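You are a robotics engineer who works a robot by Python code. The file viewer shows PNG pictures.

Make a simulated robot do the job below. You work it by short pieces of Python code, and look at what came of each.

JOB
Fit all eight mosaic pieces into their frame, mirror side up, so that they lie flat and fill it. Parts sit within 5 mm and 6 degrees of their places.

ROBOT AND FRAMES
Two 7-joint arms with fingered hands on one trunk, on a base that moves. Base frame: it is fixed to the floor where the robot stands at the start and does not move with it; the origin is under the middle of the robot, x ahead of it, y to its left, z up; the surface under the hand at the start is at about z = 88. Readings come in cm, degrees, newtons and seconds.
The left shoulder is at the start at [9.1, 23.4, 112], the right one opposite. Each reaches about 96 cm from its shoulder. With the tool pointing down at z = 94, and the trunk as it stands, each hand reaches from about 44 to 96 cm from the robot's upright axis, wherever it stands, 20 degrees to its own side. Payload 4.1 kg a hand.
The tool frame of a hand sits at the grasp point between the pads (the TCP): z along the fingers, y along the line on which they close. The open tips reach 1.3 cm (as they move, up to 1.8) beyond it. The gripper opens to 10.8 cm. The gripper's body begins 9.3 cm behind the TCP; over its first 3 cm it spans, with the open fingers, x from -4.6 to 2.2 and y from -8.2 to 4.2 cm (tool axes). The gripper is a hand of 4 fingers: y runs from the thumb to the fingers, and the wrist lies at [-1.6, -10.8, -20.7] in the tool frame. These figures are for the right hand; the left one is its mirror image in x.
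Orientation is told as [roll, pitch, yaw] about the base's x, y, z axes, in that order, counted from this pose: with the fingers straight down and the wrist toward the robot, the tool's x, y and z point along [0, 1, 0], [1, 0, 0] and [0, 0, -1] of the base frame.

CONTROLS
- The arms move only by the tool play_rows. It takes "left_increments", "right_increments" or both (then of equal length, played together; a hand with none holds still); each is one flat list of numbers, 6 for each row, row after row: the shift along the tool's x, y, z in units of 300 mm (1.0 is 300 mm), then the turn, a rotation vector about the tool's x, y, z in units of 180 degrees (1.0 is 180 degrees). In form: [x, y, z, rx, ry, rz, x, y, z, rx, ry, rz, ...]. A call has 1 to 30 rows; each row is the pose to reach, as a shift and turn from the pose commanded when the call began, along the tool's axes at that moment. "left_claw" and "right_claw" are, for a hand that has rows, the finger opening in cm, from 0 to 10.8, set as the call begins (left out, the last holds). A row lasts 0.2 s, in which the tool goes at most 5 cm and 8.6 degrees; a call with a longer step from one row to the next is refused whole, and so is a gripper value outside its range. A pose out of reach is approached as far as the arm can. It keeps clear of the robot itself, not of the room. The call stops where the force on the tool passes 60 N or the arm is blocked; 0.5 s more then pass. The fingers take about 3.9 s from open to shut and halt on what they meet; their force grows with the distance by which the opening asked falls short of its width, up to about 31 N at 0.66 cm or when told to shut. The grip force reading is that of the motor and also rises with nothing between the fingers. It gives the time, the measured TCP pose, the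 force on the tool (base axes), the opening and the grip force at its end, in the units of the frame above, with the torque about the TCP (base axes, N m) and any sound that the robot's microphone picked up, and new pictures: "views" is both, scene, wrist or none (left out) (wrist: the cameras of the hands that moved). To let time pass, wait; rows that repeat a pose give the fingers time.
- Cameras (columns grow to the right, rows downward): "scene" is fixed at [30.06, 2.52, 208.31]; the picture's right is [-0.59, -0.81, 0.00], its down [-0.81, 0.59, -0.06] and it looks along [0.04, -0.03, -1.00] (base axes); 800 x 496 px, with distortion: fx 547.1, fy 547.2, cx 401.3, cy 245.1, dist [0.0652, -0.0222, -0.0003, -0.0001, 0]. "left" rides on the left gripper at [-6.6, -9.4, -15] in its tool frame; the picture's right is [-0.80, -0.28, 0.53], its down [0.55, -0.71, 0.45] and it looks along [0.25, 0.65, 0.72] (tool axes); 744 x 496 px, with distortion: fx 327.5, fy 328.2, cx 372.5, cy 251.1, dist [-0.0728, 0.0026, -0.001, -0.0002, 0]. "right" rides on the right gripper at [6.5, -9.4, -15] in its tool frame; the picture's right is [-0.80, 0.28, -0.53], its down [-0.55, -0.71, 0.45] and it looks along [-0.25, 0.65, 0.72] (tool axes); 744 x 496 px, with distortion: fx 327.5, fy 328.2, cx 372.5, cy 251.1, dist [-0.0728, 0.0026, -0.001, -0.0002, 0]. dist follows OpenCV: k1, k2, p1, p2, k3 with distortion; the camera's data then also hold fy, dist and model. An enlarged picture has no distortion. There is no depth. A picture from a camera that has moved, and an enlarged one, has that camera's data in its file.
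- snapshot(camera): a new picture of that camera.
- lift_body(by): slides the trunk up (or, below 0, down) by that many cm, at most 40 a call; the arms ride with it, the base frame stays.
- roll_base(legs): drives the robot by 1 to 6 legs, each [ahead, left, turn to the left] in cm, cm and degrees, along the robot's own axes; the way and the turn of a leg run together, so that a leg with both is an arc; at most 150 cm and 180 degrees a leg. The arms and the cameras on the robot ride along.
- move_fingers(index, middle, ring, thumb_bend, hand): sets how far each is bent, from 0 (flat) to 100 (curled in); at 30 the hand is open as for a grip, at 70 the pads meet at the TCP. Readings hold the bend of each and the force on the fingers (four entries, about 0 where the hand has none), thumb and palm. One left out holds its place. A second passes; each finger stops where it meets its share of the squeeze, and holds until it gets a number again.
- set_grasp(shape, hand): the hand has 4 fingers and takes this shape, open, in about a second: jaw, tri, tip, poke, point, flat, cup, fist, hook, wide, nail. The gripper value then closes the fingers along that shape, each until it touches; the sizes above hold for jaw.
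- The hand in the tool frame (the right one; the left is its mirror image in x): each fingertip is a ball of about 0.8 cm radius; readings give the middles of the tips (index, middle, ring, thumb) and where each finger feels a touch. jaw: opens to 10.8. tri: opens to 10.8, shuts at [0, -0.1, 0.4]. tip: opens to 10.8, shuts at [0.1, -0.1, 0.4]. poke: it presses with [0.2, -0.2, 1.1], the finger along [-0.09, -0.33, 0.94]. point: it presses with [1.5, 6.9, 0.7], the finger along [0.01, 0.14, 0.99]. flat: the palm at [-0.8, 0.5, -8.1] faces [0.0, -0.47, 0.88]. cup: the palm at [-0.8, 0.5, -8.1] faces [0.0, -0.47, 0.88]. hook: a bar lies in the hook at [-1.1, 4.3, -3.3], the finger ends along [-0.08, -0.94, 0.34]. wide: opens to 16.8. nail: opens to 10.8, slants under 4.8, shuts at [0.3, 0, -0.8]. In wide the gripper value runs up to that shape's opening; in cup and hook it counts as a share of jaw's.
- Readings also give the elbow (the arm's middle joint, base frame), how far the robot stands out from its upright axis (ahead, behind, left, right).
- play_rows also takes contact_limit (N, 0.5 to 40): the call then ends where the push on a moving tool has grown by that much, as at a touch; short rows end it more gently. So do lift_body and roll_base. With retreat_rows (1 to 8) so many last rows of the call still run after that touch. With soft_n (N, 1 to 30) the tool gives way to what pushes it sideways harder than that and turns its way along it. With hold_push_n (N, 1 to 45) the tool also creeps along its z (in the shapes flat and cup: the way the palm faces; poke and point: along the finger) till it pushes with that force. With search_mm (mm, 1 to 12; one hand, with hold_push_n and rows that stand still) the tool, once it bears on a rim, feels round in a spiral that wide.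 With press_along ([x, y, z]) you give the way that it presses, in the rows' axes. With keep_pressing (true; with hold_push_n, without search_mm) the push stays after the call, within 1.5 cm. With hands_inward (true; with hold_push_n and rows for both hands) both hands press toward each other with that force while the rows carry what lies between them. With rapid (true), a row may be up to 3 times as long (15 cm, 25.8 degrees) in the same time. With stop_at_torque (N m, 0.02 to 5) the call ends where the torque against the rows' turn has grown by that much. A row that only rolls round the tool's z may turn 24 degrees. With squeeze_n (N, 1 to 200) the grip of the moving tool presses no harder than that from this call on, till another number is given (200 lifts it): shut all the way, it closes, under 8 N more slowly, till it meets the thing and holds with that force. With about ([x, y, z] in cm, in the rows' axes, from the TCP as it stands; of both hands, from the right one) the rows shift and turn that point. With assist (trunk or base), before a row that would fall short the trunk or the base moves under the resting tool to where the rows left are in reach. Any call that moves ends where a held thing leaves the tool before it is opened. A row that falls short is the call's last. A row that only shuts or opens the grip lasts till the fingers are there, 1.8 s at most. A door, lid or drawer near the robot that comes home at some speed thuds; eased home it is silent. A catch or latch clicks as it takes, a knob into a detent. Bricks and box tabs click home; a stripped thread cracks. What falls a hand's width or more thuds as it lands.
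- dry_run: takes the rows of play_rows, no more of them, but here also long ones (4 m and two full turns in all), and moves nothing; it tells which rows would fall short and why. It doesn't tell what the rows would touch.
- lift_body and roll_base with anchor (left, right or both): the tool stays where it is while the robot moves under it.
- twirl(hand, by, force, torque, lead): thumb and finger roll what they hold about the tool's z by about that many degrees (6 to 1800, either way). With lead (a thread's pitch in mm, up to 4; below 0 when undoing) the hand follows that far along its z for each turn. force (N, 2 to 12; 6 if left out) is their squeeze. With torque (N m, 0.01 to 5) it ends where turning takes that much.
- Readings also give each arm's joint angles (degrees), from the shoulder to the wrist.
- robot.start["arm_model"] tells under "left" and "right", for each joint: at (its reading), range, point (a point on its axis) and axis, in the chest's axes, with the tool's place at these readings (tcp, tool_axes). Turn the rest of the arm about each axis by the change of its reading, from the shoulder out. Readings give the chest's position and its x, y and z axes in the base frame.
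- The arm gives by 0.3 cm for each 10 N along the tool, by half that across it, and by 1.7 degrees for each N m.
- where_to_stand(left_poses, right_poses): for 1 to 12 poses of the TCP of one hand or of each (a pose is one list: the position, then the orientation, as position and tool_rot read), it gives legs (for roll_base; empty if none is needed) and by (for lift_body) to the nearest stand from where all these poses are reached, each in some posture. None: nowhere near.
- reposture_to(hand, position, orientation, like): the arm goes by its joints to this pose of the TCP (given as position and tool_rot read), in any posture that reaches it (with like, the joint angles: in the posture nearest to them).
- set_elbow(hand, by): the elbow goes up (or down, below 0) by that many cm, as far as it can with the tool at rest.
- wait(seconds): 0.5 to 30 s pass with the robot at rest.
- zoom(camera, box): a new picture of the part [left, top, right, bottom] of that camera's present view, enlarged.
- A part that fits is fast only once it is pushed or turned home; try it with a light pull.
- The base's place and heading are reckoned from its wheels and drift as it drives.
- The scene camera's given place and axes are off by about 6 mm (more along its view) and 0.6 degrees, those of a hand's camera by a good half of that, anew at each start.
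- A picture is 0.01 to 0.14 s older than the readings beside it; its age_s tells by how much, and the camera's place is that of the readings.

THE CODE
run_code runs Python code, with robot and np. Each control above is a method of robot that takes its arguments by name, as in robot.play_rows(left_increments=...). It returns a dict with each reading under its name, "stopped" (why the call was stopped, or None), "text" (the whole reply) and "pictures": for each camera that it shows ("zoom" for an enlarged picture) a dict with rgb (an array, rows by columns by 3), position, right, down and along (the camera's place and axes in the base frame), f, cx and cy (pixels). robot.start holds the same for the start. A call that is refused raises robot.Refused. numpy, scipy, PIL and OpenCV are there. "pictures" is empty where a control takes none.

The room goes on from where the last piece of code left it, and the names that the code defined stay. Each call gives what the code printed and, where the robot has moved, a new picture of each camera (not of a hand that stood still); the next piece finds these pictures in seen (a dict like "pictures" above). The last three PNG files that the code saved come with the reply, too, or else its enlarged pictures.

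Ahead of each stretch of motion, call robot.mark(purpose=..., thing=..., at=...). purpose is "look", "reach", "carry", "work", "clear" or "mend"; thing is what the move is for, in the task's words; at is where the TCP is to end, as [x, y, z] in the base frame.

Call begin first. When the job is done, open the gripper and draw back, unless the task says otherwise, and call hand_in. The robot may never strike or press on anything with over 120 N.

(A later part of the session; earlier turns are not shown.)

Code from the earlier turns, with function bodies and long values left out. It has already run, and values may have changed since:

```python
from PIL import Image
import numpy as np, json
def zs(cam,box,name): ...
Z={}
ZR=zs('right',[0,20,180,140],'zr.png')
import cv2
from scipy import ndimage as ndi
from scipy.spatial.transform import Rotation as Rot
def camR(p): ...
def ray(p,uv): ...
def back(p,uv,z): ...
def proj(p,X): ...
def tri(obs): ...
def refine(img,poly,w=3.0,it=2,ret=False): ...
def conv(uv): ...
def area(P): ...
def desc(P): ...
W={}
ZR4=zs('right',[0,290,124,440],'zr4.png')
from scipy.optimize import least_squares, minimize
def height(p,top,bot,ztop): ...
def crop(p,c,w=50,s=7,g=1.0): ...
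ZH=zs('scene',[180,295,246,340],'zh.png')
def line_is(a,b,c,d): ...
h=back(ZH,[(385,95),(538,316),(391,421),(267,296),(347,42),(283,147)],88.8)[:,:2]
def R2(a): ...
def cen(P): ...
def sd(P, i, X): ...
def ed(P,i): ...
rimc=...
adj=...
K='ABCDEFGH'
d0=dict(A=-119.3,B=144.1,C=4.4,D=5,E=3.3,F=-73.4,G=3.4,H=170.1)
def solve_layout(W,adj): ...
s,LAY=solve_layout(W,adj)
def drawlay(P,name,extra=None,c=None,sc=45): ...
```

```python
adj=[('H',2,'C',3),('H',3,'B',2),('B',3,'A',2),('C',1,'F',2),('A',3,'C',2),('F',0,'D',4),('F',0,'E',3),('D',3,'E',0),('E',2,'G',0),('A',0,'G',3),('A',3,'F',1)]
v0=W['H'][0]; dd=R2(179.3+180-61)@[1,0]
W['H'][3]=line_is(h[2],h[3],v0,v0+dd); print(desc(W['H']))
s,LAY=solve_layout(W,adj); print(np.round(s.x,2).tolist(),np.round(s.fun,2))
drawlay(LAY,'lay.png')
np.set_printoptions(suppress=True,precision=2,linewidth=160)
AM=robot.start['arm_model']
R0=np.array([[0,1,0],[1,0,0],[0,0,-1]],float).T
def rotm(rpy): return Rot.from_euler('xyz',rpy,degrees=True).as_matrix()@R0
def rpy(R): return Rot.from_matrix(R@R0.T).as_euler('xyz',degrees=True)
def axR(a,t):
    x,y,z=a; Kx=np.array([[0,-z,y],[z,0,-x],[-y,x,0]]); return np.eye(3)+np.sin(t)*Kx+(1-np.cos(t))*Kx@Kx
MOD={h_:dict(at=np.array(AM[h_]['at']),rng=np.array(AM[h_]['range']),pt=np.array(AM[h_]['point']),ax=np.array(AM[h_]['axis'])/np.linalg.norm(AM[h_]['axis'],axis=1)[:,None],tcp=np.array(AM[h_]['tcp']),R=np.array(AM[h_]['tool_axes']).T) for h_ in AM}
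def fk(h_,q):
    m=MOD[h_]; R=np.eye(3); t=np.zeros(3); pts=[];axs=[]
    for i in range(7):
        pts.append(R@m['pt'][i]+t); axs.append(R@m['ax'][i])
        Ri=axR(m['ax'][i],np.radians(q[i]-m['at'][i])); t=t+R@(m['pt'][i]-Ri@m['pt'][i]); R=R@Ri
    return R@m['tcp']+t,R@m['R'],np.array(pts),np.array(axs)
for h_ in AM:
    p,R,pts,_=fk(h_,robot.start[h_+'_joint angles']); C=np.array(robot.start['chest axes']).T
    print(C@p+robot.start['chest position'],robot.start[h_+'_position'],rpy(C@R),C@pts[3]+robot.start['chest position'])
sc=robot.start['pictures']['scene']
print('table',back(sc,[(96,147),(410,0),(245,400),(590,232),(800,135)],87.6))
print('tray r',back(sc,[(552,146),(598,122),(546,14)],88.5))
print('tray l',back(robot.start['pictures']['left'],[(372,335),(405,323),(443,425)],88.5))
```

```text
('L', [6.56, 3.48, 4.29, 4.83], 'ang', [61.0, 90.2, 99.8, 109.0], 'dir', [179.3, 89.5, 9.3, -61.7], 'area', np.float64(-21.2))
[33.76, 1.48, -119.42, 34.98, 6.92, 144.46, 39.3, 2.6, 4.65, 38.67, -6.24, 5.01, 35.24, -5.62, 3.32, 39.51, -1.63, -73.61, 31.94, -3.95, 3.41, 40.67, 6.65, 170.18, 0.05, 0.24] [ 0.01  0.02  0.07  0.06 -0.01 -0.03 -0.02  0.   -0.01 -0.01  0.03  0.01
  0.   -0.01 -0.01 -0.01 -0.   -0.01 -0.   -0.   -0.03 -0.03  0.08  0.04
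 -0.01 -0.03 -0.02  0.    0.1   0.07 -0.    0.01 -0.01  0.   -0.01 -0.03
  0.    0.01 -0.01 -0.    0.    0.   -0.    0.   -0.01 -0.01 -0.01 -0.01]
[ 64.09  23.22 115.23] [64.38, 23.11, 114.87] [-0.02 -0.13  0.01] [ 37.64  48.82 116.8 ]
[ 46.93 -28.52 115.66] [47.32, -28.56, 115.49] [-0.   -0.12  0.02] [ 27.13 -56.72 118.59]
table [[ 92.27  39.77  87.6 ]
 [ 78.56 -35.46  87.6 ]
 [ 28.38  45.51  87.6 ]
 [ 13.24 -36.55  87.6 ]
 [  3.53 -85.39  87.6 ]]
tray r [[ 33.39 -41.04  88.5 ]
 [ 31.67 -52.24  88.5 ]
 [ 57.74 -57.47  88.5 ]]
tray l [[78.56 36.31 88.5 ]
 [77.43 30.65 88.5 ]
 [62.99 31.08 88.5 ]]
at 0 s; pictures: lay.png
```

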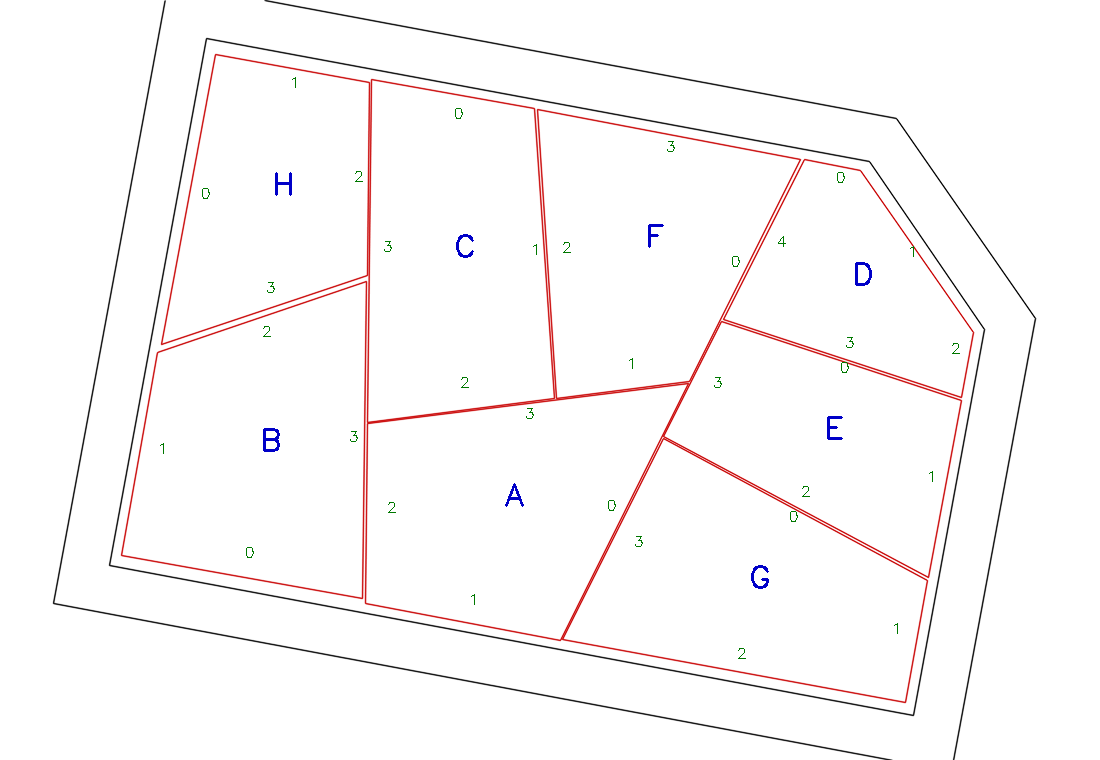

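```python
import time
def ik(h_,p,R,q0,it=40,null=True):
    m=MOD[h_]; q=np.array(q0,float); lo,hi=m['rng'].T; mid=(lo+hi)/2; half=(hi-lo)/2
    for n in range(it):
        P,Rq,pts,axs=fk(h_,q)
        e=np.r_[(p-P)/30,Rot.from_matrix(R@Rq.T).as_rotvec()]
        J=np.vstack([np.cross(axs,P-pts).T/30,axs.T])
        Ji=J.T@np.linalg.inv(J@J.T+1e-3*np.eye(6)); dq=Ji@e
        if null and n<it-3:
            u=(q-mid)/half; g=-u**7*0.5; dq+=(np.eye(7)-Ji@J)@g
        s_=np.abs(dq).max(); dq*=min(1,0.25/max(s_,1e-9))
        q=np.clip(q+np.degrees(dq),lo+1,hi-1)
        if s_<2e-3: break
    P,Rq,pts,axs=fk(h_,q)
    err=np.linalg.norm(p-P)+np.linalg.norm(Rot.from_matrix(R@Rq.T).as_rotvec())*30
    return q,err,np.minimum(q-lo,hi-q).min(),pts
def yawrange(h_,xy,base,up,z=89.5):
    p=np.array([xy[0]-base[0]-0.5,xy[1]-base[1],z-110.3-up]); y0=-45 if h_=='left' else 45
    q=MOD[h_]['at']; ps=MOD[h_]['tcp']
    for t in np.linspace(0,1,6)[1:]: q,e,mg,_=ik(h_,ps+(p-ps)*t,rotm([0,0,y0*t]),q,12)
    out=[]
    for sg in (-1,1):
        qq=q.copy()
        for y in np.arange(y0,y0+sg*260,sg*10):
            qq,e,mg,pts=ik(h_,p,rotm([0,0,y]),qq,12)
            if e<0.3: out.append(int(y))
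            elif e>15: break
    return (min(out),max(out),len(set(out))==(max(out)-min(out))//10+1) if out else None
t=time.time()
for base in [(0,0),(-8,0),(-15,0)]:
  for up in (10,20,30):
    print(base,up,'L',{k:yawrange('left',cen(W[k]),base,up) for k in ['A','B','H','G','in']})
    print('        R',{k:yawrange('right',cen(W[k]),base,up) for k in ['A','B','C','F','in']})
print(time.time()-t)
```

```text
(0, 0) 10 L {'A': (-115, 115, True), 'B': (-245, 75, True), 'H': (-235, 95, True), 'G': None, 'in': (-295, -95, True)}
        R {'A': (-35, 35, True), 'B': (-95, 55, True), 'C': (-205, 45, True), 'F': None, 'in': (-205, 185, True)}
(0, 0) 20 L {'A': (-105, 105, True), 'B': (-245, 85, True), 'H': (-245, 95, True), 'G': (-265, 95, False), 'in': (-295, 45, True)}
        R {'A': (-15, 35, True), 'B': (-75, 55, True), 'C': (-205, 95, True), 'F': None, 'in': (-205, 185, True)}
(0, 0) 30 L {'A': (-75, 85, True), 'B': (-235, 165, True), 'H': (-255, 205, True), 'G': (-295, 115, True), 'in': (-295, 75, True)}
        R {'A': None, 'B': (-55, 55, True), 'C': (-205, 105, True), 'F': (-25, 85, True), 'in': (-205, 175, False)}
(-8, 0) 10 L {'A': (-75, 75, True), 'B': (-215, 115, True), 'H': (-215, 105, True), 'G': (-275, -55, True), 'in': (-295, 85, False)}
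        R {'A': None, 'B': (-65, 45, True), 'C': (-205, 35, True), 'F': None, 'in': (-205, 175, True)}
(-8, 0) 20 L {'A': (-55, 65, True), 'B': (-155, 105, True), 'H': (-215, 105, True), 'G': (-295, 45, True), 'in': (-295, 45, False)}
        R {'A': None, 'B': (-45, 45, True), 'C': (-205, 35, True), 'F': (-205, 45, False), 'in': (-205, 175, True)}
(-8, 0) 30 L {'A': (-35, 35, True), 'B': (-115, 115, True), 'H': (-215, 205, True), 'G': (-295, 125, True), 'in': (-295, 75, True)}
        R {'A': None, 'B': (-25, 35, True), 'C': (-205, 105, True), 'F': (-205, 85, False), 'in': (-205, 145, True)}
(-15, 0) 10 L {'A': (-25, 35, True), 'B': (-115, 115, True), 'H': (-205, 115, True), 'G': (-255, 75, True), 'in': (-275, 95, False)}
        R {'A': None, 'B': (-35, 35, True), 'C': (-205, 25, True), 'F': None, 'in': (-205, 165, True)}
(-15, 0) 20 L {'A': (5, 5, True), 'B': (-95, 95, True), 'H': (-195, 115, True), 'G': (-265, 85, True), 'in': (-275, 55, True)}
        R {'A': None, 'B': None, 'C': None, 'F': None, 'in': (-205, 155, True)}
(-15, 0) 30 L {'A': None, 'B': (-75, 75, True), 'H': (-125, 165, True), 'G': (-265, 205, False), 'in': (-265, 85, True)}
        R {'A': None, 'B': None, 'C': None, 'F': (-205, 85, False), 'in': (-205, 135, True)}
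12.800087690353394
at 0 s; pictures: none, as the robot has not moved
```

```python
m=MOD['left']
for i in range(6):
    a,b=m['ax'][i],m['ax'][i+1]; n=np.cross(a,b); s_=np.linalg.lstsq(np.c_[a,-b],m['pt'][i+1]-m['pt'][i],rcond=None)[0]
    print(i,round(abs((m['pt'][i+1]-m['pt'][i])@n/np.linalg.norm(n)),2),m['pt'][i]+s_[0]*a,round(np.degrees(np.arccos(a@b)),1))
plan={'H':('left',94,-96),'B':('left',-60,84.5),'A':('left',-62,-181.5),'G':('left',-23,-19),'D':('right',66,71),'E':('right',68,71.5),'F':('right',68,-6),'C':('right',87,92)}
def pp(k,y1,y2): return [[*cen(W[k]),89.5,0,0,y1],[*cen(LAY[k]),90,0,0,y2]]
def wts(**kw):
    r=robot.where_to_stand(**{k:[[float(x) for x in p] for p in v] for k,v in kw.items()}); return r['text']
for k,(h_,y1,y2) in plan.items(): print(k,wts(**{h_+'_poses':pp(k,y1,y2)}))
L=sum([pp(k,*v[1:]) for k,v in plan.items() if v[0]=='left'],[]); Rr=sum([pp(k,*v[1:]) for k,v in plan.items() if v[0]=='right'],[])
print(wts(left_poses=L)); print(wts(right_poses=Rr)); print(wts(left_poses=L,right_poses=Rr))
```

```text
0 2.18 [ 6.57 23.33  2.13] 90.0
1 0.0 [ 8.71 23.45  1.74] 90.0
2 3.15 [35.3  50.79  5.  ] 90.0
3 3.16 [37.12 48.83  6.66] 90.0
4 0.0 [48.07 21.75 22.37] 90.0
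5 0.0 [52.61 24.88 25.84] 90.0
H legs: []
by: 0.0
B legs: []
by: 0.0
A legs: [[7.5, 0.0, 0.0]]
by: 0.0
G legs: []
by: 10.0
D legs: []
by: 0.0
E legs: []
by: 10.0
F legs: []
by: 0.0
C legs: []
by: 0.0
legs: []
by: 10.0
legs: []
by: 10.0
legs: []
by: 10.0
at 0 s; pictures: scene
```

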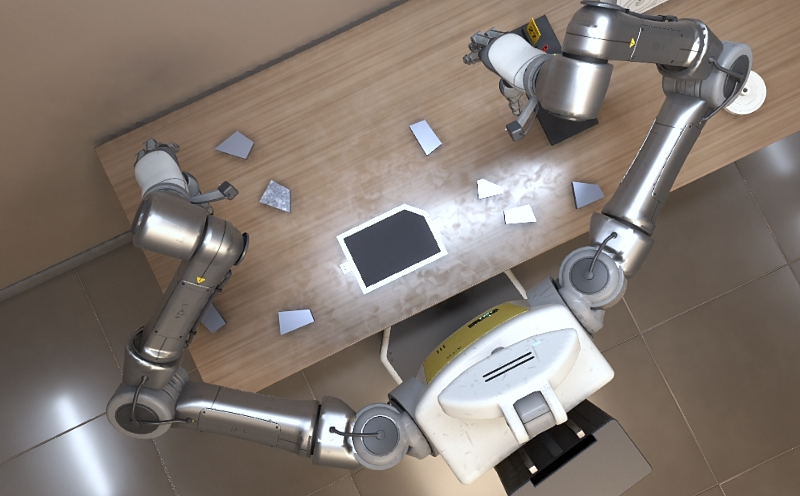

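```python
def fkb(h_,Q):
    m=MOD[h_]; N=len(Q); R=np.tile(np.eye(3),(N,1,1)); t=np.zeros((N,3)); pts=[];axs=[]
    for i in range(7):
        pts.append(R@m['pt'][i]+t); axs.append(R@m['ax'][i])
        x,y,z=m['ax'][i]; Kx=np.array([[0,-z,y],[z,0,-x],[-y,x,0]]); a=np.radians(Q[:,i]-m['at'][i])[:,None,None]
        Ri=np.eye(3)+np.sin(a)*Kx+(1-np.cos(a))*(Kx@Kx)
        t=t+np.einsum('nij,nj->ni',R,m['pt'][i]-Ri@m['pt'][i]); R=R@Ri
    return R@m['tcp']+t,R@m['R'],np.stack(pts,1),np.stack(axs,1)
def ikb(h_,p,R,Q,it=25):
    m=MOD[h_]; lo,hi=m['rng'].T.copy(); Q=Q.copy()
    if h_=='left': hi[5]=0
    else: lo[5]=0
    for n in range(it):
        P,Rq,pts,axs=fkb(h_,Q)
        e=np.c_[(p-P)/30,Rot.from_matrix(R@Rq.transpose(0,2,1)).as_rotvec()]
        J=np.concatenate([np.cross(axs,P[:,None]-pts)/30,axs],2).transpose(0,2,1)
        dq=(J.transpose(0,2,1)@np.linalg.solve(J@J.transpose(0,2,1)+1e-3*np.eye(6),e[...,None]))[...,0]
        dq*=np.minimum(1,0.5/np.maximum(np.abs(dq).max(1),1e-9))[:,None]
        Q=np.clip(Q+np.degrees(dq),lo,hi)
    ok=np.linalg.norm(e,axis=1)<3e-3
    return Q[ok],np.minimum(Q-lo,hi-Q).min(1)[ok],pts[ok]
rng=np.random.default_rng(0)
def best(h_,xy,yaw,up,base=(0,0),z=90):
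    lo,hi=MOD[h_]['rng'].T; Q=rng.uniform(lo,hi,(80,7)); Q[:,0]=rng.uniform(-20,110,80);Q[:,1]=rng.uniform(10,100,80);Q[:,2]=rng.uniform(-90,40,80); Q[:,3]=rng.uniform(60,130,80); Q[:,5]=np.abs(Q[:,5])*(-1 if h_=='left' else 1)
    o=np.array([base[0]+.5,base[1],110.3+up])
    Q,mg,pts=ikb(h_,np.array([*xy,z])-o,rotm([0,0,yaw]),Q)
    ok=(pts[:,3,2]+o[2]>105)
    if not ok.any(): return None
    i=np.argmax(np.where(ok,mg,-1)); return int(mg[i]),Q[i].round().astype(int).tolist(),(pts[i,3]+o).round().astype(int).tolist()
for base,up in [((0,0),20),((0,0),30)]:
    print('==',base,up)
    for k,(h_,y1,y2) in plan.items():
        for t in ([0,.33,.66,1] if abs(y1-y2)>100 else [0,1]):
            print(k,t,round(y1+(y2-y1)*t),best(h_,cen(W[k])*(1-t)+t*cen(LAY[k]),y1+(y2-y1)*t,up,base))
```

```text
== (0, 0) 20
H 0 94 (7, [43, 69, -75, 126, 50, -107, 164], [27, 56, 122])
H 0.33 31 (7, [9, 51, -48, 136, 2, -100, 91], [15, 52, 105])
H 0.66 -31 (8, [66, 68, -120, 136, -8, -49, 99], [32, 54, 128])
H 1 -96 (15, [80, 53, -120, 129, 37, -16, 23], [41, 45, 131])
B 0 -60 (35, [30, 38, -37, 108, 56, -68, -10], [28, 44, 105])
B 0.33 -12 (17, [31, 43, -64, 127, 12, -80, 68], [28, 46, 106])
B 0.66 35 (7, [70, 34, -109, 135, 37, -108, 159], [44, 35, 121])
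B 1 84 (12, [86, 17, -110, 132, 85, -94, -142], [47, 22, 128])
A 0 -62 (56, [52, 35, -50, 73, 77, -56, -27], [40, 39, 114])
A 0.33 -101 (53, [63, 45, -75, 91, 107, -53, -57], [41, 43, 122])
A 0.66 -141 (39, [80, 41, -98, 104, 122, -52, -83], [45, 38, 129])
A 1 -182 (26, [93, 24, -110, 117, 123, -49, -97], [48, 24, 134])
G 0 -23 (4, [64, 81, -133, 139, -28, -49, 111], [25, 59, 132])
G 1 -19 (6, [53, 21, -108, 137, 4, -105, 108], [39, 30, 108])
D 0 66 (19, [-10, 51, -8, 125, -109, 69, 139], [4, -53, 106])
D 1 71 (18, [65, 54, -91, 124, -131, 36, -154], [38, -47, 125])
E 0 68 (11, [-27, 61, -6, 132, -105, 56, 134], [-4, -57, 113])
E 1 72 (15, [57, 54, -84, 129, -135, 43, -154], [37, -48, 121])
F 0 68 (25, [-39, 37, 29, 118, -94, 87, 98], [-15, -46, 107])
F 1 -6 (21, [94, 15, -113, 123, -135, 84, -33], [47, -18, 133])
C 0 87 (51, [32, 54, -44, 93, -86, 63, 118], [27, -52, 112])
C 1 92 (16, [40, 34, -58, 109, -113, 62, 155], [34, -40, 107])
== (0, 0) 30
H 0 94 (12, [32, 59, -73, 113, 37, -103, 160], [25, 54, 123])
H 0.33 31 (25, [-8, 26, -30, 119, -16, -83, 66], [5, 39, 105])
H 0.66 -31 (23, [54, 60, -117, 120, -17, -45, 103], [32, 52, 131])
H 1 -96 (25, [10, 26, -39, 118, 53, -80, -43], [17, 39, 106])
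B 0 -60 (48, [22, 25, -30, 96, 48, -67, -25], [25, 38, 109])
B 0.33 -12 (32, [10, 25, -46, 112, 0, -71, 43], [16, 38, 106])
B 0.66 35 (14, [61, 30, -115, 121, 27, -100, 158], [42, 34, 125])
B 1 84 (24, [81, 10, -122, 120, 77, -85, -144], [46, 19, 133])
A 0 -62 (49, [48, 26, -47, 57, 76, -52, -41], [39, 34, 120])
A 0.33 -101 (54, [53, 37, -69, 79, 100, -55, -65], [39, 40, 124])
A 0.66 -141 (49, [64, 36, -90, 94, 109, -57, -85], [43, 37, 129])
A 1 -182 (35, [65, 24, -97, 108, 99, -68, -92], [44, 30, 126])
G 0 -23 (19, [40, 74, -113, 125, -30, -45, 108], [23, 58, 132])
G 1 -19 (24, [18, 21, -89, 120, -18, -89, 76], [20, 34, 106])
D 0 66 (31, [-12, 48, -17, 112, -111, 57, 128], [3, -52, 114])
D 1 71 (23, [9, 33, -36, 110, -130, 63, 149], [16, -43, 108])
E 0 68 (25, [-25, 56, -18, 119, -108, 47, 122], [-4, -54, 120])
E 1 72 (28, [0, 26, -29, 114, -135, 70, 143], [10, -39, 105])
F 0 68 (29, [-37, 31, 22, 107, -101, 82, 86], [-14, -43, 114])
F 1 -6 (21, [87, 7, -123, 111, -143, 79, -28], [46, -15, 136])
C 0 87 (56, [28, 48, -48, 81, -87, 57, 107], [26, -49, 118])
C 1 92 (39, [19, 22, -43, 98, -124, 70, 133], [23, -36, 107])
at 0 s; pictures: none, as the robot has not moved
```

```python
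ST=dict(robot.start)
def show(r,h_=None):
    global ST
    ST.update({k:v for k,v in r.items() if k!='pictures'})
    print('t',r.get('time'),'stopped',r['stopped'])
    for x in ([h_] if h_ else ['left','right']):
        print(' ',x,{k[len(x)+1:]:(np.array(v).tolist()) for k,v in r.items() if k.startswith(x+'_')})
robot.mark(purpose='reach',thing='mosaic piece',at=[*map(float,cen(W['G'])+[.5,1.5]),89.3])
r=robot.lift_body(by=28,anchor='both'); print(r['text']); show(r)
r=robot.set_grasp(shape='nail',hand='left'); show(r,'left')
```

```text
time: 4.9
left_position: [64.37, 23.11, 114.85]
left_tool_rot: [0.0, 0.0, 0.0]
left_force: [-0.6, -0.4, 0.0]
left_torque: [-0.01, -0.02, 0.0]
left_finger_gap: 10.77
left_grasp_force: 0.0
left_shape: jaw
left_bend: [30.0, 30.0, 30.0, 30.0]
left_finger forces: [0.0, 0.0, 0.1, 0.1, 0.0, 0.0]
left_fingertips: [[-0.94, 6.11, 0.38], [1.0, 6.22, 0.41], [2.85, 6.19, -0.01], [0.62, -6.05, 0.21]]
left_joint angles: [50.5, 59.3, -50.8, 122.2, 42.7, -82.5, 68.1]
left_elbow: [33.22, 51.91, 129.08]
right_position: [47.2, -28.66, 115.41]
right_tool_rot: [0.0, 0.1, 0.1]
right_force: [-0.3, 0.5, 0.1]
right_torque: [0.01, 0.02, -0.01]
right_finger_gap: 10.79
right_grasp_force: 0.1
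right_shape: jaw
right_bend: [30.0, 30.0, 30.0, 30.0]
right_finger forces: [0.1, 0.0, 0.0, 0.1, 0.0, 0.1]
right_fingertips: [[0.91, 6.01, 0.39], [-1.06, 6.12, 0.41], [-2.8, 6.17, -0.08], [-0.7, -6.13, 0.19]]
right_joint angles: [33.0, 79.2, -24.9, 134.4, -121.8, 79.8, -120.8]
right_elbow: [20.92, -59.72, 134.57]
trunk travel left (down, up): [-89.0, 5.0]
robot x, y, heading: [0.07, 0.02, 0.0]
stands out: [72.6, 28.9, 59.1, 67.4]
chest position: [0.49, -0.03, 138.03]
chest axes: [[1.0, 0.0, -0.0035], [0.0, 1.0, 0.0004], [0.0035, -0.0004, 1.0]]
t 4.9 stopped None
  left {'position': [64.37, 23.11, 114.85], 'tool_rot': [0.0, 0.0, 0.0], 'force': [-0.6, -0.4, 0.0], 'torque': [-0.01, -0.02, 0.0], 'finger_gap': 10.77, 'grasp_force': 0.0, 'shape': 'jaw', 'bend': [30.0, 30.0, 30.0, 30.0], 'finger forces': [0.0, 0.0, 0.1, 0.1, 0.0, 0.0], 'fingertips': [[-0.94, 6.11, 0.38], [1.0, 6.22, 0.41], [2.85, 6.19, -0.01], [0.62, -6.05, 0.21]], 'joint angles': [50.5, 59.3, -50.8, 122.2, 42.7, -82.5, 68.1], 'elbow': [33.22, 51.91, 129.08]}
  right {'position': [47.2, -28.66, 115.41], 'tool_rot': [0.0, 0.1, 0.1], 'force': [-0.3, 0.5, 0.1], 'torque': [0.01, 0.02, -0.01], 'finger_gap': 10.79, 'grasp_force': 0.1, 'shape': 'jaw', 'bend': [30.0, 30.0, 30.0, 30.0], 'finger forces': [0.1, 0.0, 0.0, 0.1, 0.0, 0.1], 'fingertips': [[0.91, 6.01, 0.39], [-1.06, 6.12, 0.41], [-2.8, 6.17, -0.08], [-0.7, -6.13, 0.19]], 'joint angles': [33.0, 79.2, -24.9, 134.4, -121.8, 79.8, -120.8], 'elbow': [20.92, -59.72, 134.57]}
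t 5.8 stopped None
  left {'position': [64.37, 23.12, 114.88], 'tool_rot': [0.1, 0.0, 0.0], 'force': [-0.1, 0.2, 0.3], 'torque': [-0.03, 0.02, 0.02], 'finger_gap': 10.4, 'grasp_force': 0.0, 'shape': 'nail', 'bend': [31.0, 92.0, 92.0, 31.0], 'finger forces': [0.0, 0.0, 0.0, 0.0, 0.1, 0.0], 'fingertips': [[-0.09, 6.03, 0.38], [1.02, -0.47, -5.02], [2.7, -0.83, -5.42], [0.62, -6.05, 0.21]], 'joint angles': [50.5, 59.3, -50.8, 122.2, 42.7, -82.5, 68.1], 'elbow': [33.22, 51.91, 129.08]}
at 6 s; pictures: scene, left
```

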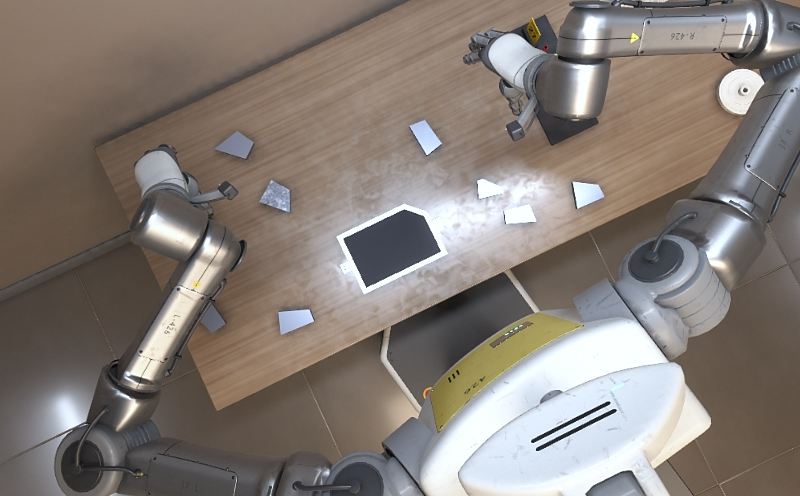

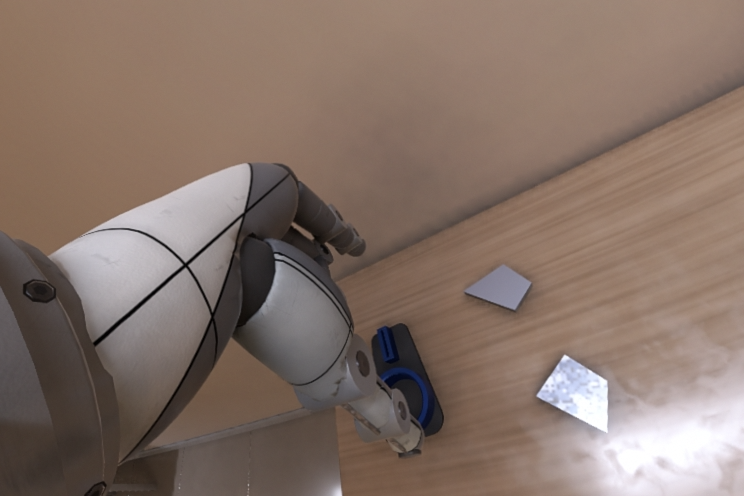

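```python
YAW={'left':0.0,'right':0.0}
def cur(h_):
    p=np.array(ST[h_+'_position'],float); e=np.array(ST[h_+'_tool_rot'],float)
    y=e[2]+360*round((YAW[h_]-e[2])/360); return np.r_[p,e[0],e[1],y]
def P6(w):
    w=np.array(w,float); return np.r_[w[:3],0,0,w[3]] if len(w)==4 else w
def to_rows(c,poses):
    Rc=rotm(c[3:]); out=[]
    for w in poses:
        w=P6(w); out+=list(Rc.T@(w[:3]-c[:3])/30)+list(Rot.from_matrix(Rc.T@rotm(w[3:])).as_rotvec(degrees=True)/180)
    return [float(x) for x in out]
def dry(h_,wps,step=45):
    c=cur(h_); ps=[]; a=c
    for w in wps:
        w=P6(w); n=max(1,int(np.ceil(abs(w[5]-a[5])/step)))
        ps+=[a+(w-a)*(i+1)/n for i in range(n)]; a=w
    r=robot.dry_run(**{h_+'_increments':to_rows(c,ps)}); return len(ps),r['text']
off=np.array([.5,1.5])
def seq(k,y1,y2): 
    a=cen(W[k])+off;b=cen(LAY[k])+off
    return [[*a,95,y1],[*a,89,y1],[*a,94,y1],[*b,94,y2],[*b,89.6,y2]]
for k,(h_,y1,y2) in list(plan.items())+[('B',('left',120,-95.5)),('B',('left',-240,-95.5)),('B',('left',-140,4)),('D',('right',-40,-35)),('H',('left',-86,84))]:
    print(k,h_,y1,y2,dry(h_,seq(k,y1,y2)))
```

```text
H left 94 -96 (11, 'every row is in reach\nleft fingertips at the last pose, as now bent (base frame): [[40.4, 2.2, 89.5], [42.2, 8.5, 94.8], [43.9, 8.7, 95.2], [42.4, 14.2, 89.6]]')
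B left -60 84.5 (9, "left hand would fall short: row 8, 9 (row 8: the arm would meet the robot's body; short by 4.3 cm and 24.0 degrees; another posture of the arm reaches the last pose; with assist the robot looks for a place from which the rows are in reach)\nleft fingertips at the last pose, as now bent (base frame): [[36.1, 14.4, 89.4], [34.4, 8.2, 94.9], [32.7, 7.9, 95.3], [34.1, 2.4, 89.7]]")
A left -62 -181.5 (8, "left hand would fall short: row 7, 8 (row 7: the arm would meet the robot's body; short by 5.7 cm and 127.0 degrees; another posture of the arm reaches the last pose; with assist the robot looks for a place from which the rows are in reach)\nleft fingertips at the last pose, as now bent (base frame): [[28.2, 3.3, 89.5], [34.6, 2.0, 94.9], [34.9, 0.3, 95.3], [40.3, 2.2, 89.7]]")
G left -23 -19 (5, 'every row is in reach\nleft fingertips at the last pose, as now bent (base frame): [[38.0, -4.5, 89.5], [32.3, -1.3, 94.9], [32.5, 0.4, 95.3], [26.8, 0.2, 89.7]]')
D right 66 71 (6, 'every row is in reach\nright fingertips at the last pose, as now bent (base frame): [[40.4, 1.4, 89.3], [42.2, 0.9, 89.3], [43.9, 0.3, 89.7], [37.9, -10.6, 89.5]]')
E right 68 71.5 (6, 'every row is in reach\nright fingertips at the last pose, as now bent (base frame): [[36.9, 2.1, 89.3], [38.7, 1.6, 89.3], [40.4, 1.0, 89.7], [34.5, -10.0, 89.5]]')
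F right 68 -6 (7, 'right hand would fall short: row 2, 6, 7 (row 2: joint 3, 7 at its end (1 is at the shoulder); short by 11.6 cm and 23.0 degrees; another posture of the arm reaches the last pose; with assist the robot looks for a place from which the rows are in reach)\nright fingertips at the last pose, as now bent (base frame): [[46.2, 0.2, 89.3], [46.1, -1.7, 89.3], [45.9, -3.4, 89.7], [33.9, 0.0, 89.5]]')
C right 87 92 (6, 'every row is in reach\nright fingertips at the last pose, as now bent (base frame): [[38.8, 10.3, 89.3], [40.7, 10.5, 89.3], [42.5, 10.5, 89.7], [40.8, -1.8, 89.5]]')
B left 120 -95.5 (11, 'left hand would fall short: row 6, 7, 8 (row 6: joint 3, 7 at its end (1 is at the shoulder); short by 3.6 cm and 29.0 degrees; another posture of the arm reaches the last pose; with assist the robot looks for a place from which the rows are in reach)\nleft fingertips at the last pose, as now bent (base frame): [[34.7, 2.5, 89.5], [36.5, 8.8, 94.8], [38.2, 9.0, 95.2], [36.7, 14.5, 89.6]]')
B left -240 -95.5 (13, 'left hand would fall short: row 5, 6, 7, 8, 9, 10 (row 5: joint 6, 7 at its end (1 is at the shoulder); short by 0.7 cm and 61.0 degrees; another posture of the arm reaches the last pose; with assist the robot looks for a place from which the rows are in reach)\nleft fingertips at the last pose, as now bent (base frame): [[34.7, 2.5, 89.5], [36.5, 8.8, 94.8], [38.2, 9.0, 95.2], [36.7, 14.5, 89.6]]')
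B left -140 4 (11, 'every row is in reach\nleft fingertips at the last pose, as now bent (base frame): [[41.4, 8.8, 89.4], [35.0, 9.4, 94.8], [34.4, 11.1, 95.2], [29.3, 8.7, 89.6]]')
D right -40 -35 (5, 'every row is in reach\nright fingertips at the last pose, as now bent (base frame): [[44.7, -7.4, 89.3], [43.7, -9.0, 89.3], [42.7, -10.5, 89.7], [33.8, -1.7, 89.5]]')
H left -86 84 (9, "left hand would fall short: row 8, 9 (row 8: the arm would meet the robot's body; short by 4.0 cm and 19.0 degrees; another posture of the arm reaches the last pose; with assist the robot looks for a place from which the rows are in reach)\nleft fingertips at the last pose, as now bent (base frame): [[41.8, 14.1, 89.4], [40.1, 7.9, 94.8], [38.3, 7.7, 95.2], [39.8, 2.2, 89.7]]")
at 6 s; pictures: scene
```

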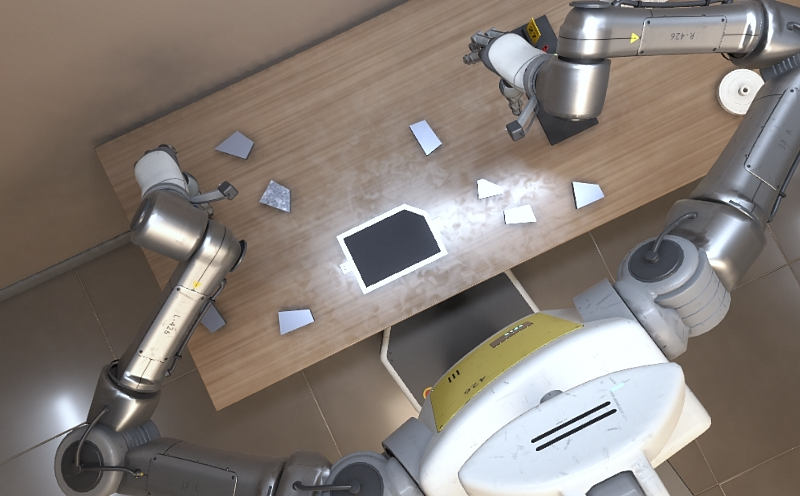

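```python
def path(c,wps,vmax=4.2,wmax=8.2,rnd=1.0,nmin=2,ease=2):
    pts=np.array([c]+[P6(w) for w in wps]); d=np.diff(pts,axis=0)
    L=np.maximum(np.maximum(np.linalg.norm(d[:,:3],axis=1)/vmax,np.linalg.norm(d[:,3:],axis=1)/wmax),1e-6); S=np.r_[0,np.cumsum(L)]
    ss=np.linspace(0,S[-1],1201); dense=np.stack([np.interp(ss,S,pts[:,i]) for i in range(6)],1)
    if len(pts)>2 and rnd>0:
        k=int(min(rnd,L.min()*0.6)/S[-1]*1200)
        if k>0:
            pad=np.vstack([2*dense[0]-dense[k:0:-1],dense,2*dense[-1]-dense[-2:-k-2:-1]])
            dense=ndi.uniform_filter1d(pad,2*k+1,axis=0)[k:-k]
    for e in range(ease,-1,-1):
        for n in range(nmin,31):
            v=np.minimum(1,np.minimum(np.arange(1,n+1),np.arange(n,0,-1))/(e+1.))
            if v.sum()>=S[-1]: break
        if v.sum()>=S[-1]: break
    assert v.sum()>=S[-1],'too long'
    t=np.cumsum(v)/v.sum()*S[-1]
    return np.stack([np.interp(t,ss,dense[:,i]) for i in range(6)],1)
def move(h_,wps,claw=None,test=False,vmax=4.2,wmax=8.2,rnd=1.0,nmin=2,hold=0,**kw):
    c=cur(h_); ps=path(c,wps,vmax,wmax,rnd,nmin)
    if hold: ps=np.vstack([ps]+[ps[-1:]]*hold)
    a={h_+'_increments':to_rows(c,ps)}
    t=robot.dry_run(**a)['text'].split('\n')[0]
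    if test: return len(ps),t
    if not t.startswith('every row'): raise RuntimeError(t)
    if claw is not None: a[h_+'_claw']=claw
    r=robot.play_rows(**a,**kw); YAW[h_]=ps[-1][5]; show(r,h_)
    for l in r['text'].split('\n'):
        if 'sound' in l: print(l)
    return r
g=cen(W['G'])+off
r=move('left',[[*g,95,-22.7]],claw=4.8)
r=robot.wait(seconds=0.5) if r['left_finger_gap']>5.2 else r
ZG=zs('left',[250,230,500,440],'zg.png')
```

```text
t 9.2 stopped None
  left {'position': [36.25, 28.41, 95.27], 'tool_rot': [-0.1, -0.1, -22.5], 'force': [0.0, -0.6, 0.3], 'torque': [0.05, -0.04, -0.03], 'finger_gap': 4.8, 'grasp_force': 0.1, 'shape': 'nail', 'bend': [58.0, 93.0, 95.0, 29.0], 'finger forces': [0.1, 0.0, 0.0, 0.1, 0.0, 0.0], 'fingertips': [[0.02, 3.29, -0.81], [0.95, -0.39, -5.11], [2.77, -0.84, -5.84], [0.19, -3.34, -0.92]], 'joint angles': [-1.4, 75.6, -56.1, 139.4, -1.6, -47.4, 64.1], 'elbow': [7.9, 60.27, 126.18]}
at 9 s; pictures: scene, left, zg.png
```

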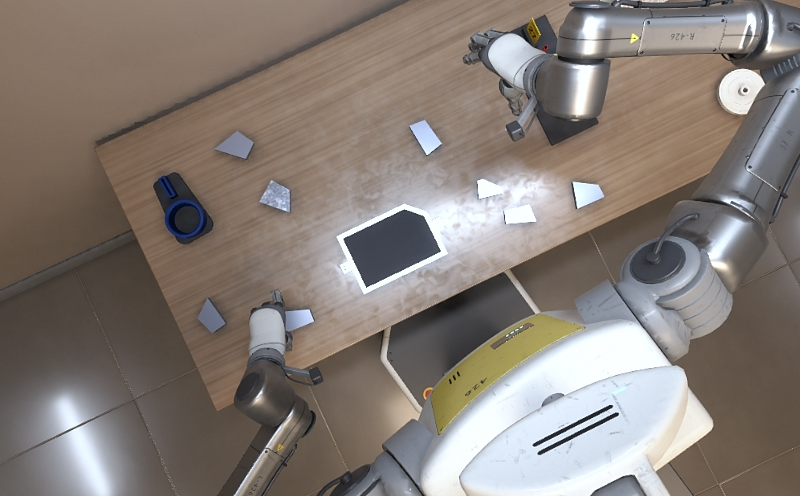

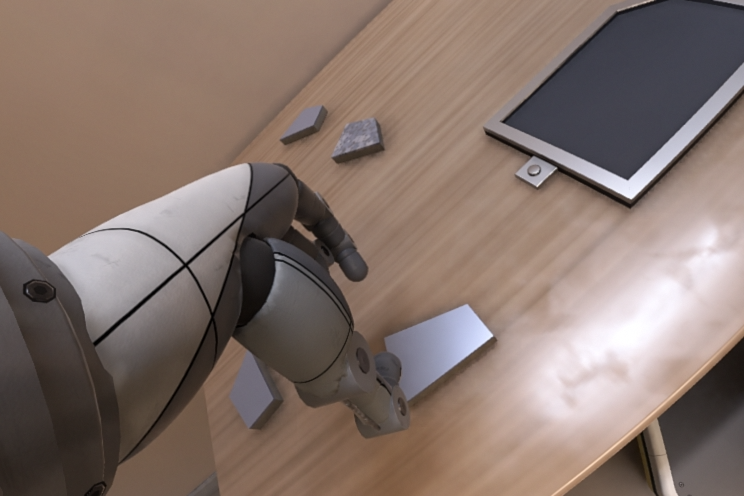

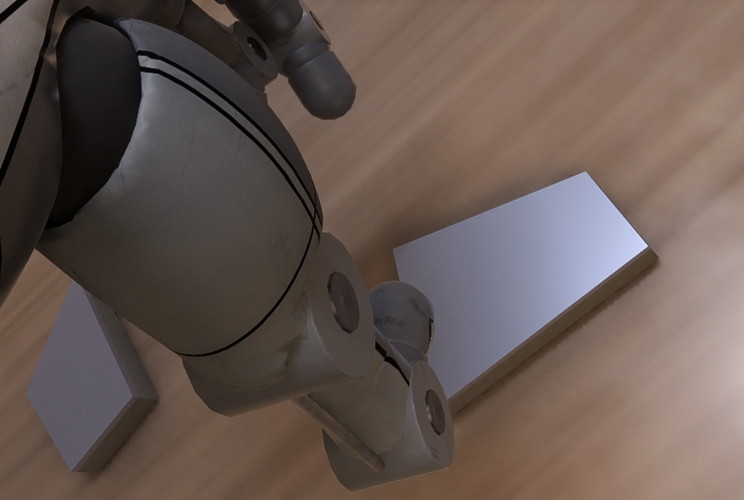

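```python
def zc(cam,c,w=62):
    Wd,Hh=(800,496) if cam=='scene' else (744,496); h=w*Hh/Wd
    u=float(np.clip(c[0],w,Wd-w)); v=float(np.clip(c[1],h,Hh-h))
    p=robot.zoom(camera=cam,box=[u-w,v-h,u+w,v+h])['pictures']['zoom']; p['cam']=cam; return p
def save(ps,name,g=0.8):
    ims=[np.pad((255*(p['rgb']/255.)**g).astype(np.uint8)[:500,:744],((0,max(0,500-p['rgb'].shape[0])),(0,max(0,744-p['rgb'].shape[1])),(0,0))) for p in ps]
    if len(ims)>1 and len(ims)%2: ims.append(ims[0]*0)
    Image.fromarray(np.vstack([np.hstack(ims[i:i+2]) for i in range(0,len(ims),2)])).save(name)
Z['H']=zc('scene',(212,316),66)
v1=dict(G=zc('left',(440,355),80),H=zc('left',(257,392),62),AB=zc('left',(332,134),62),fr=zc('left',(600,105),160),fr1=zc('left',(510,135),62),fr2=zc('left',(625,185),62),i=zc('left',(352,262),35),t=zc('left',(390,380),50))
save([Z['H'],v1['G'],v1['H'],v1['AB']],'a.png'); save([v1['fr'],v1['fr1'],v1['fr2']],'b.png'); save([v1['i'],v1['t']],'c.png',0.6)
```

```text
at 9 s; pictures: a.png, b.png, c.png
```

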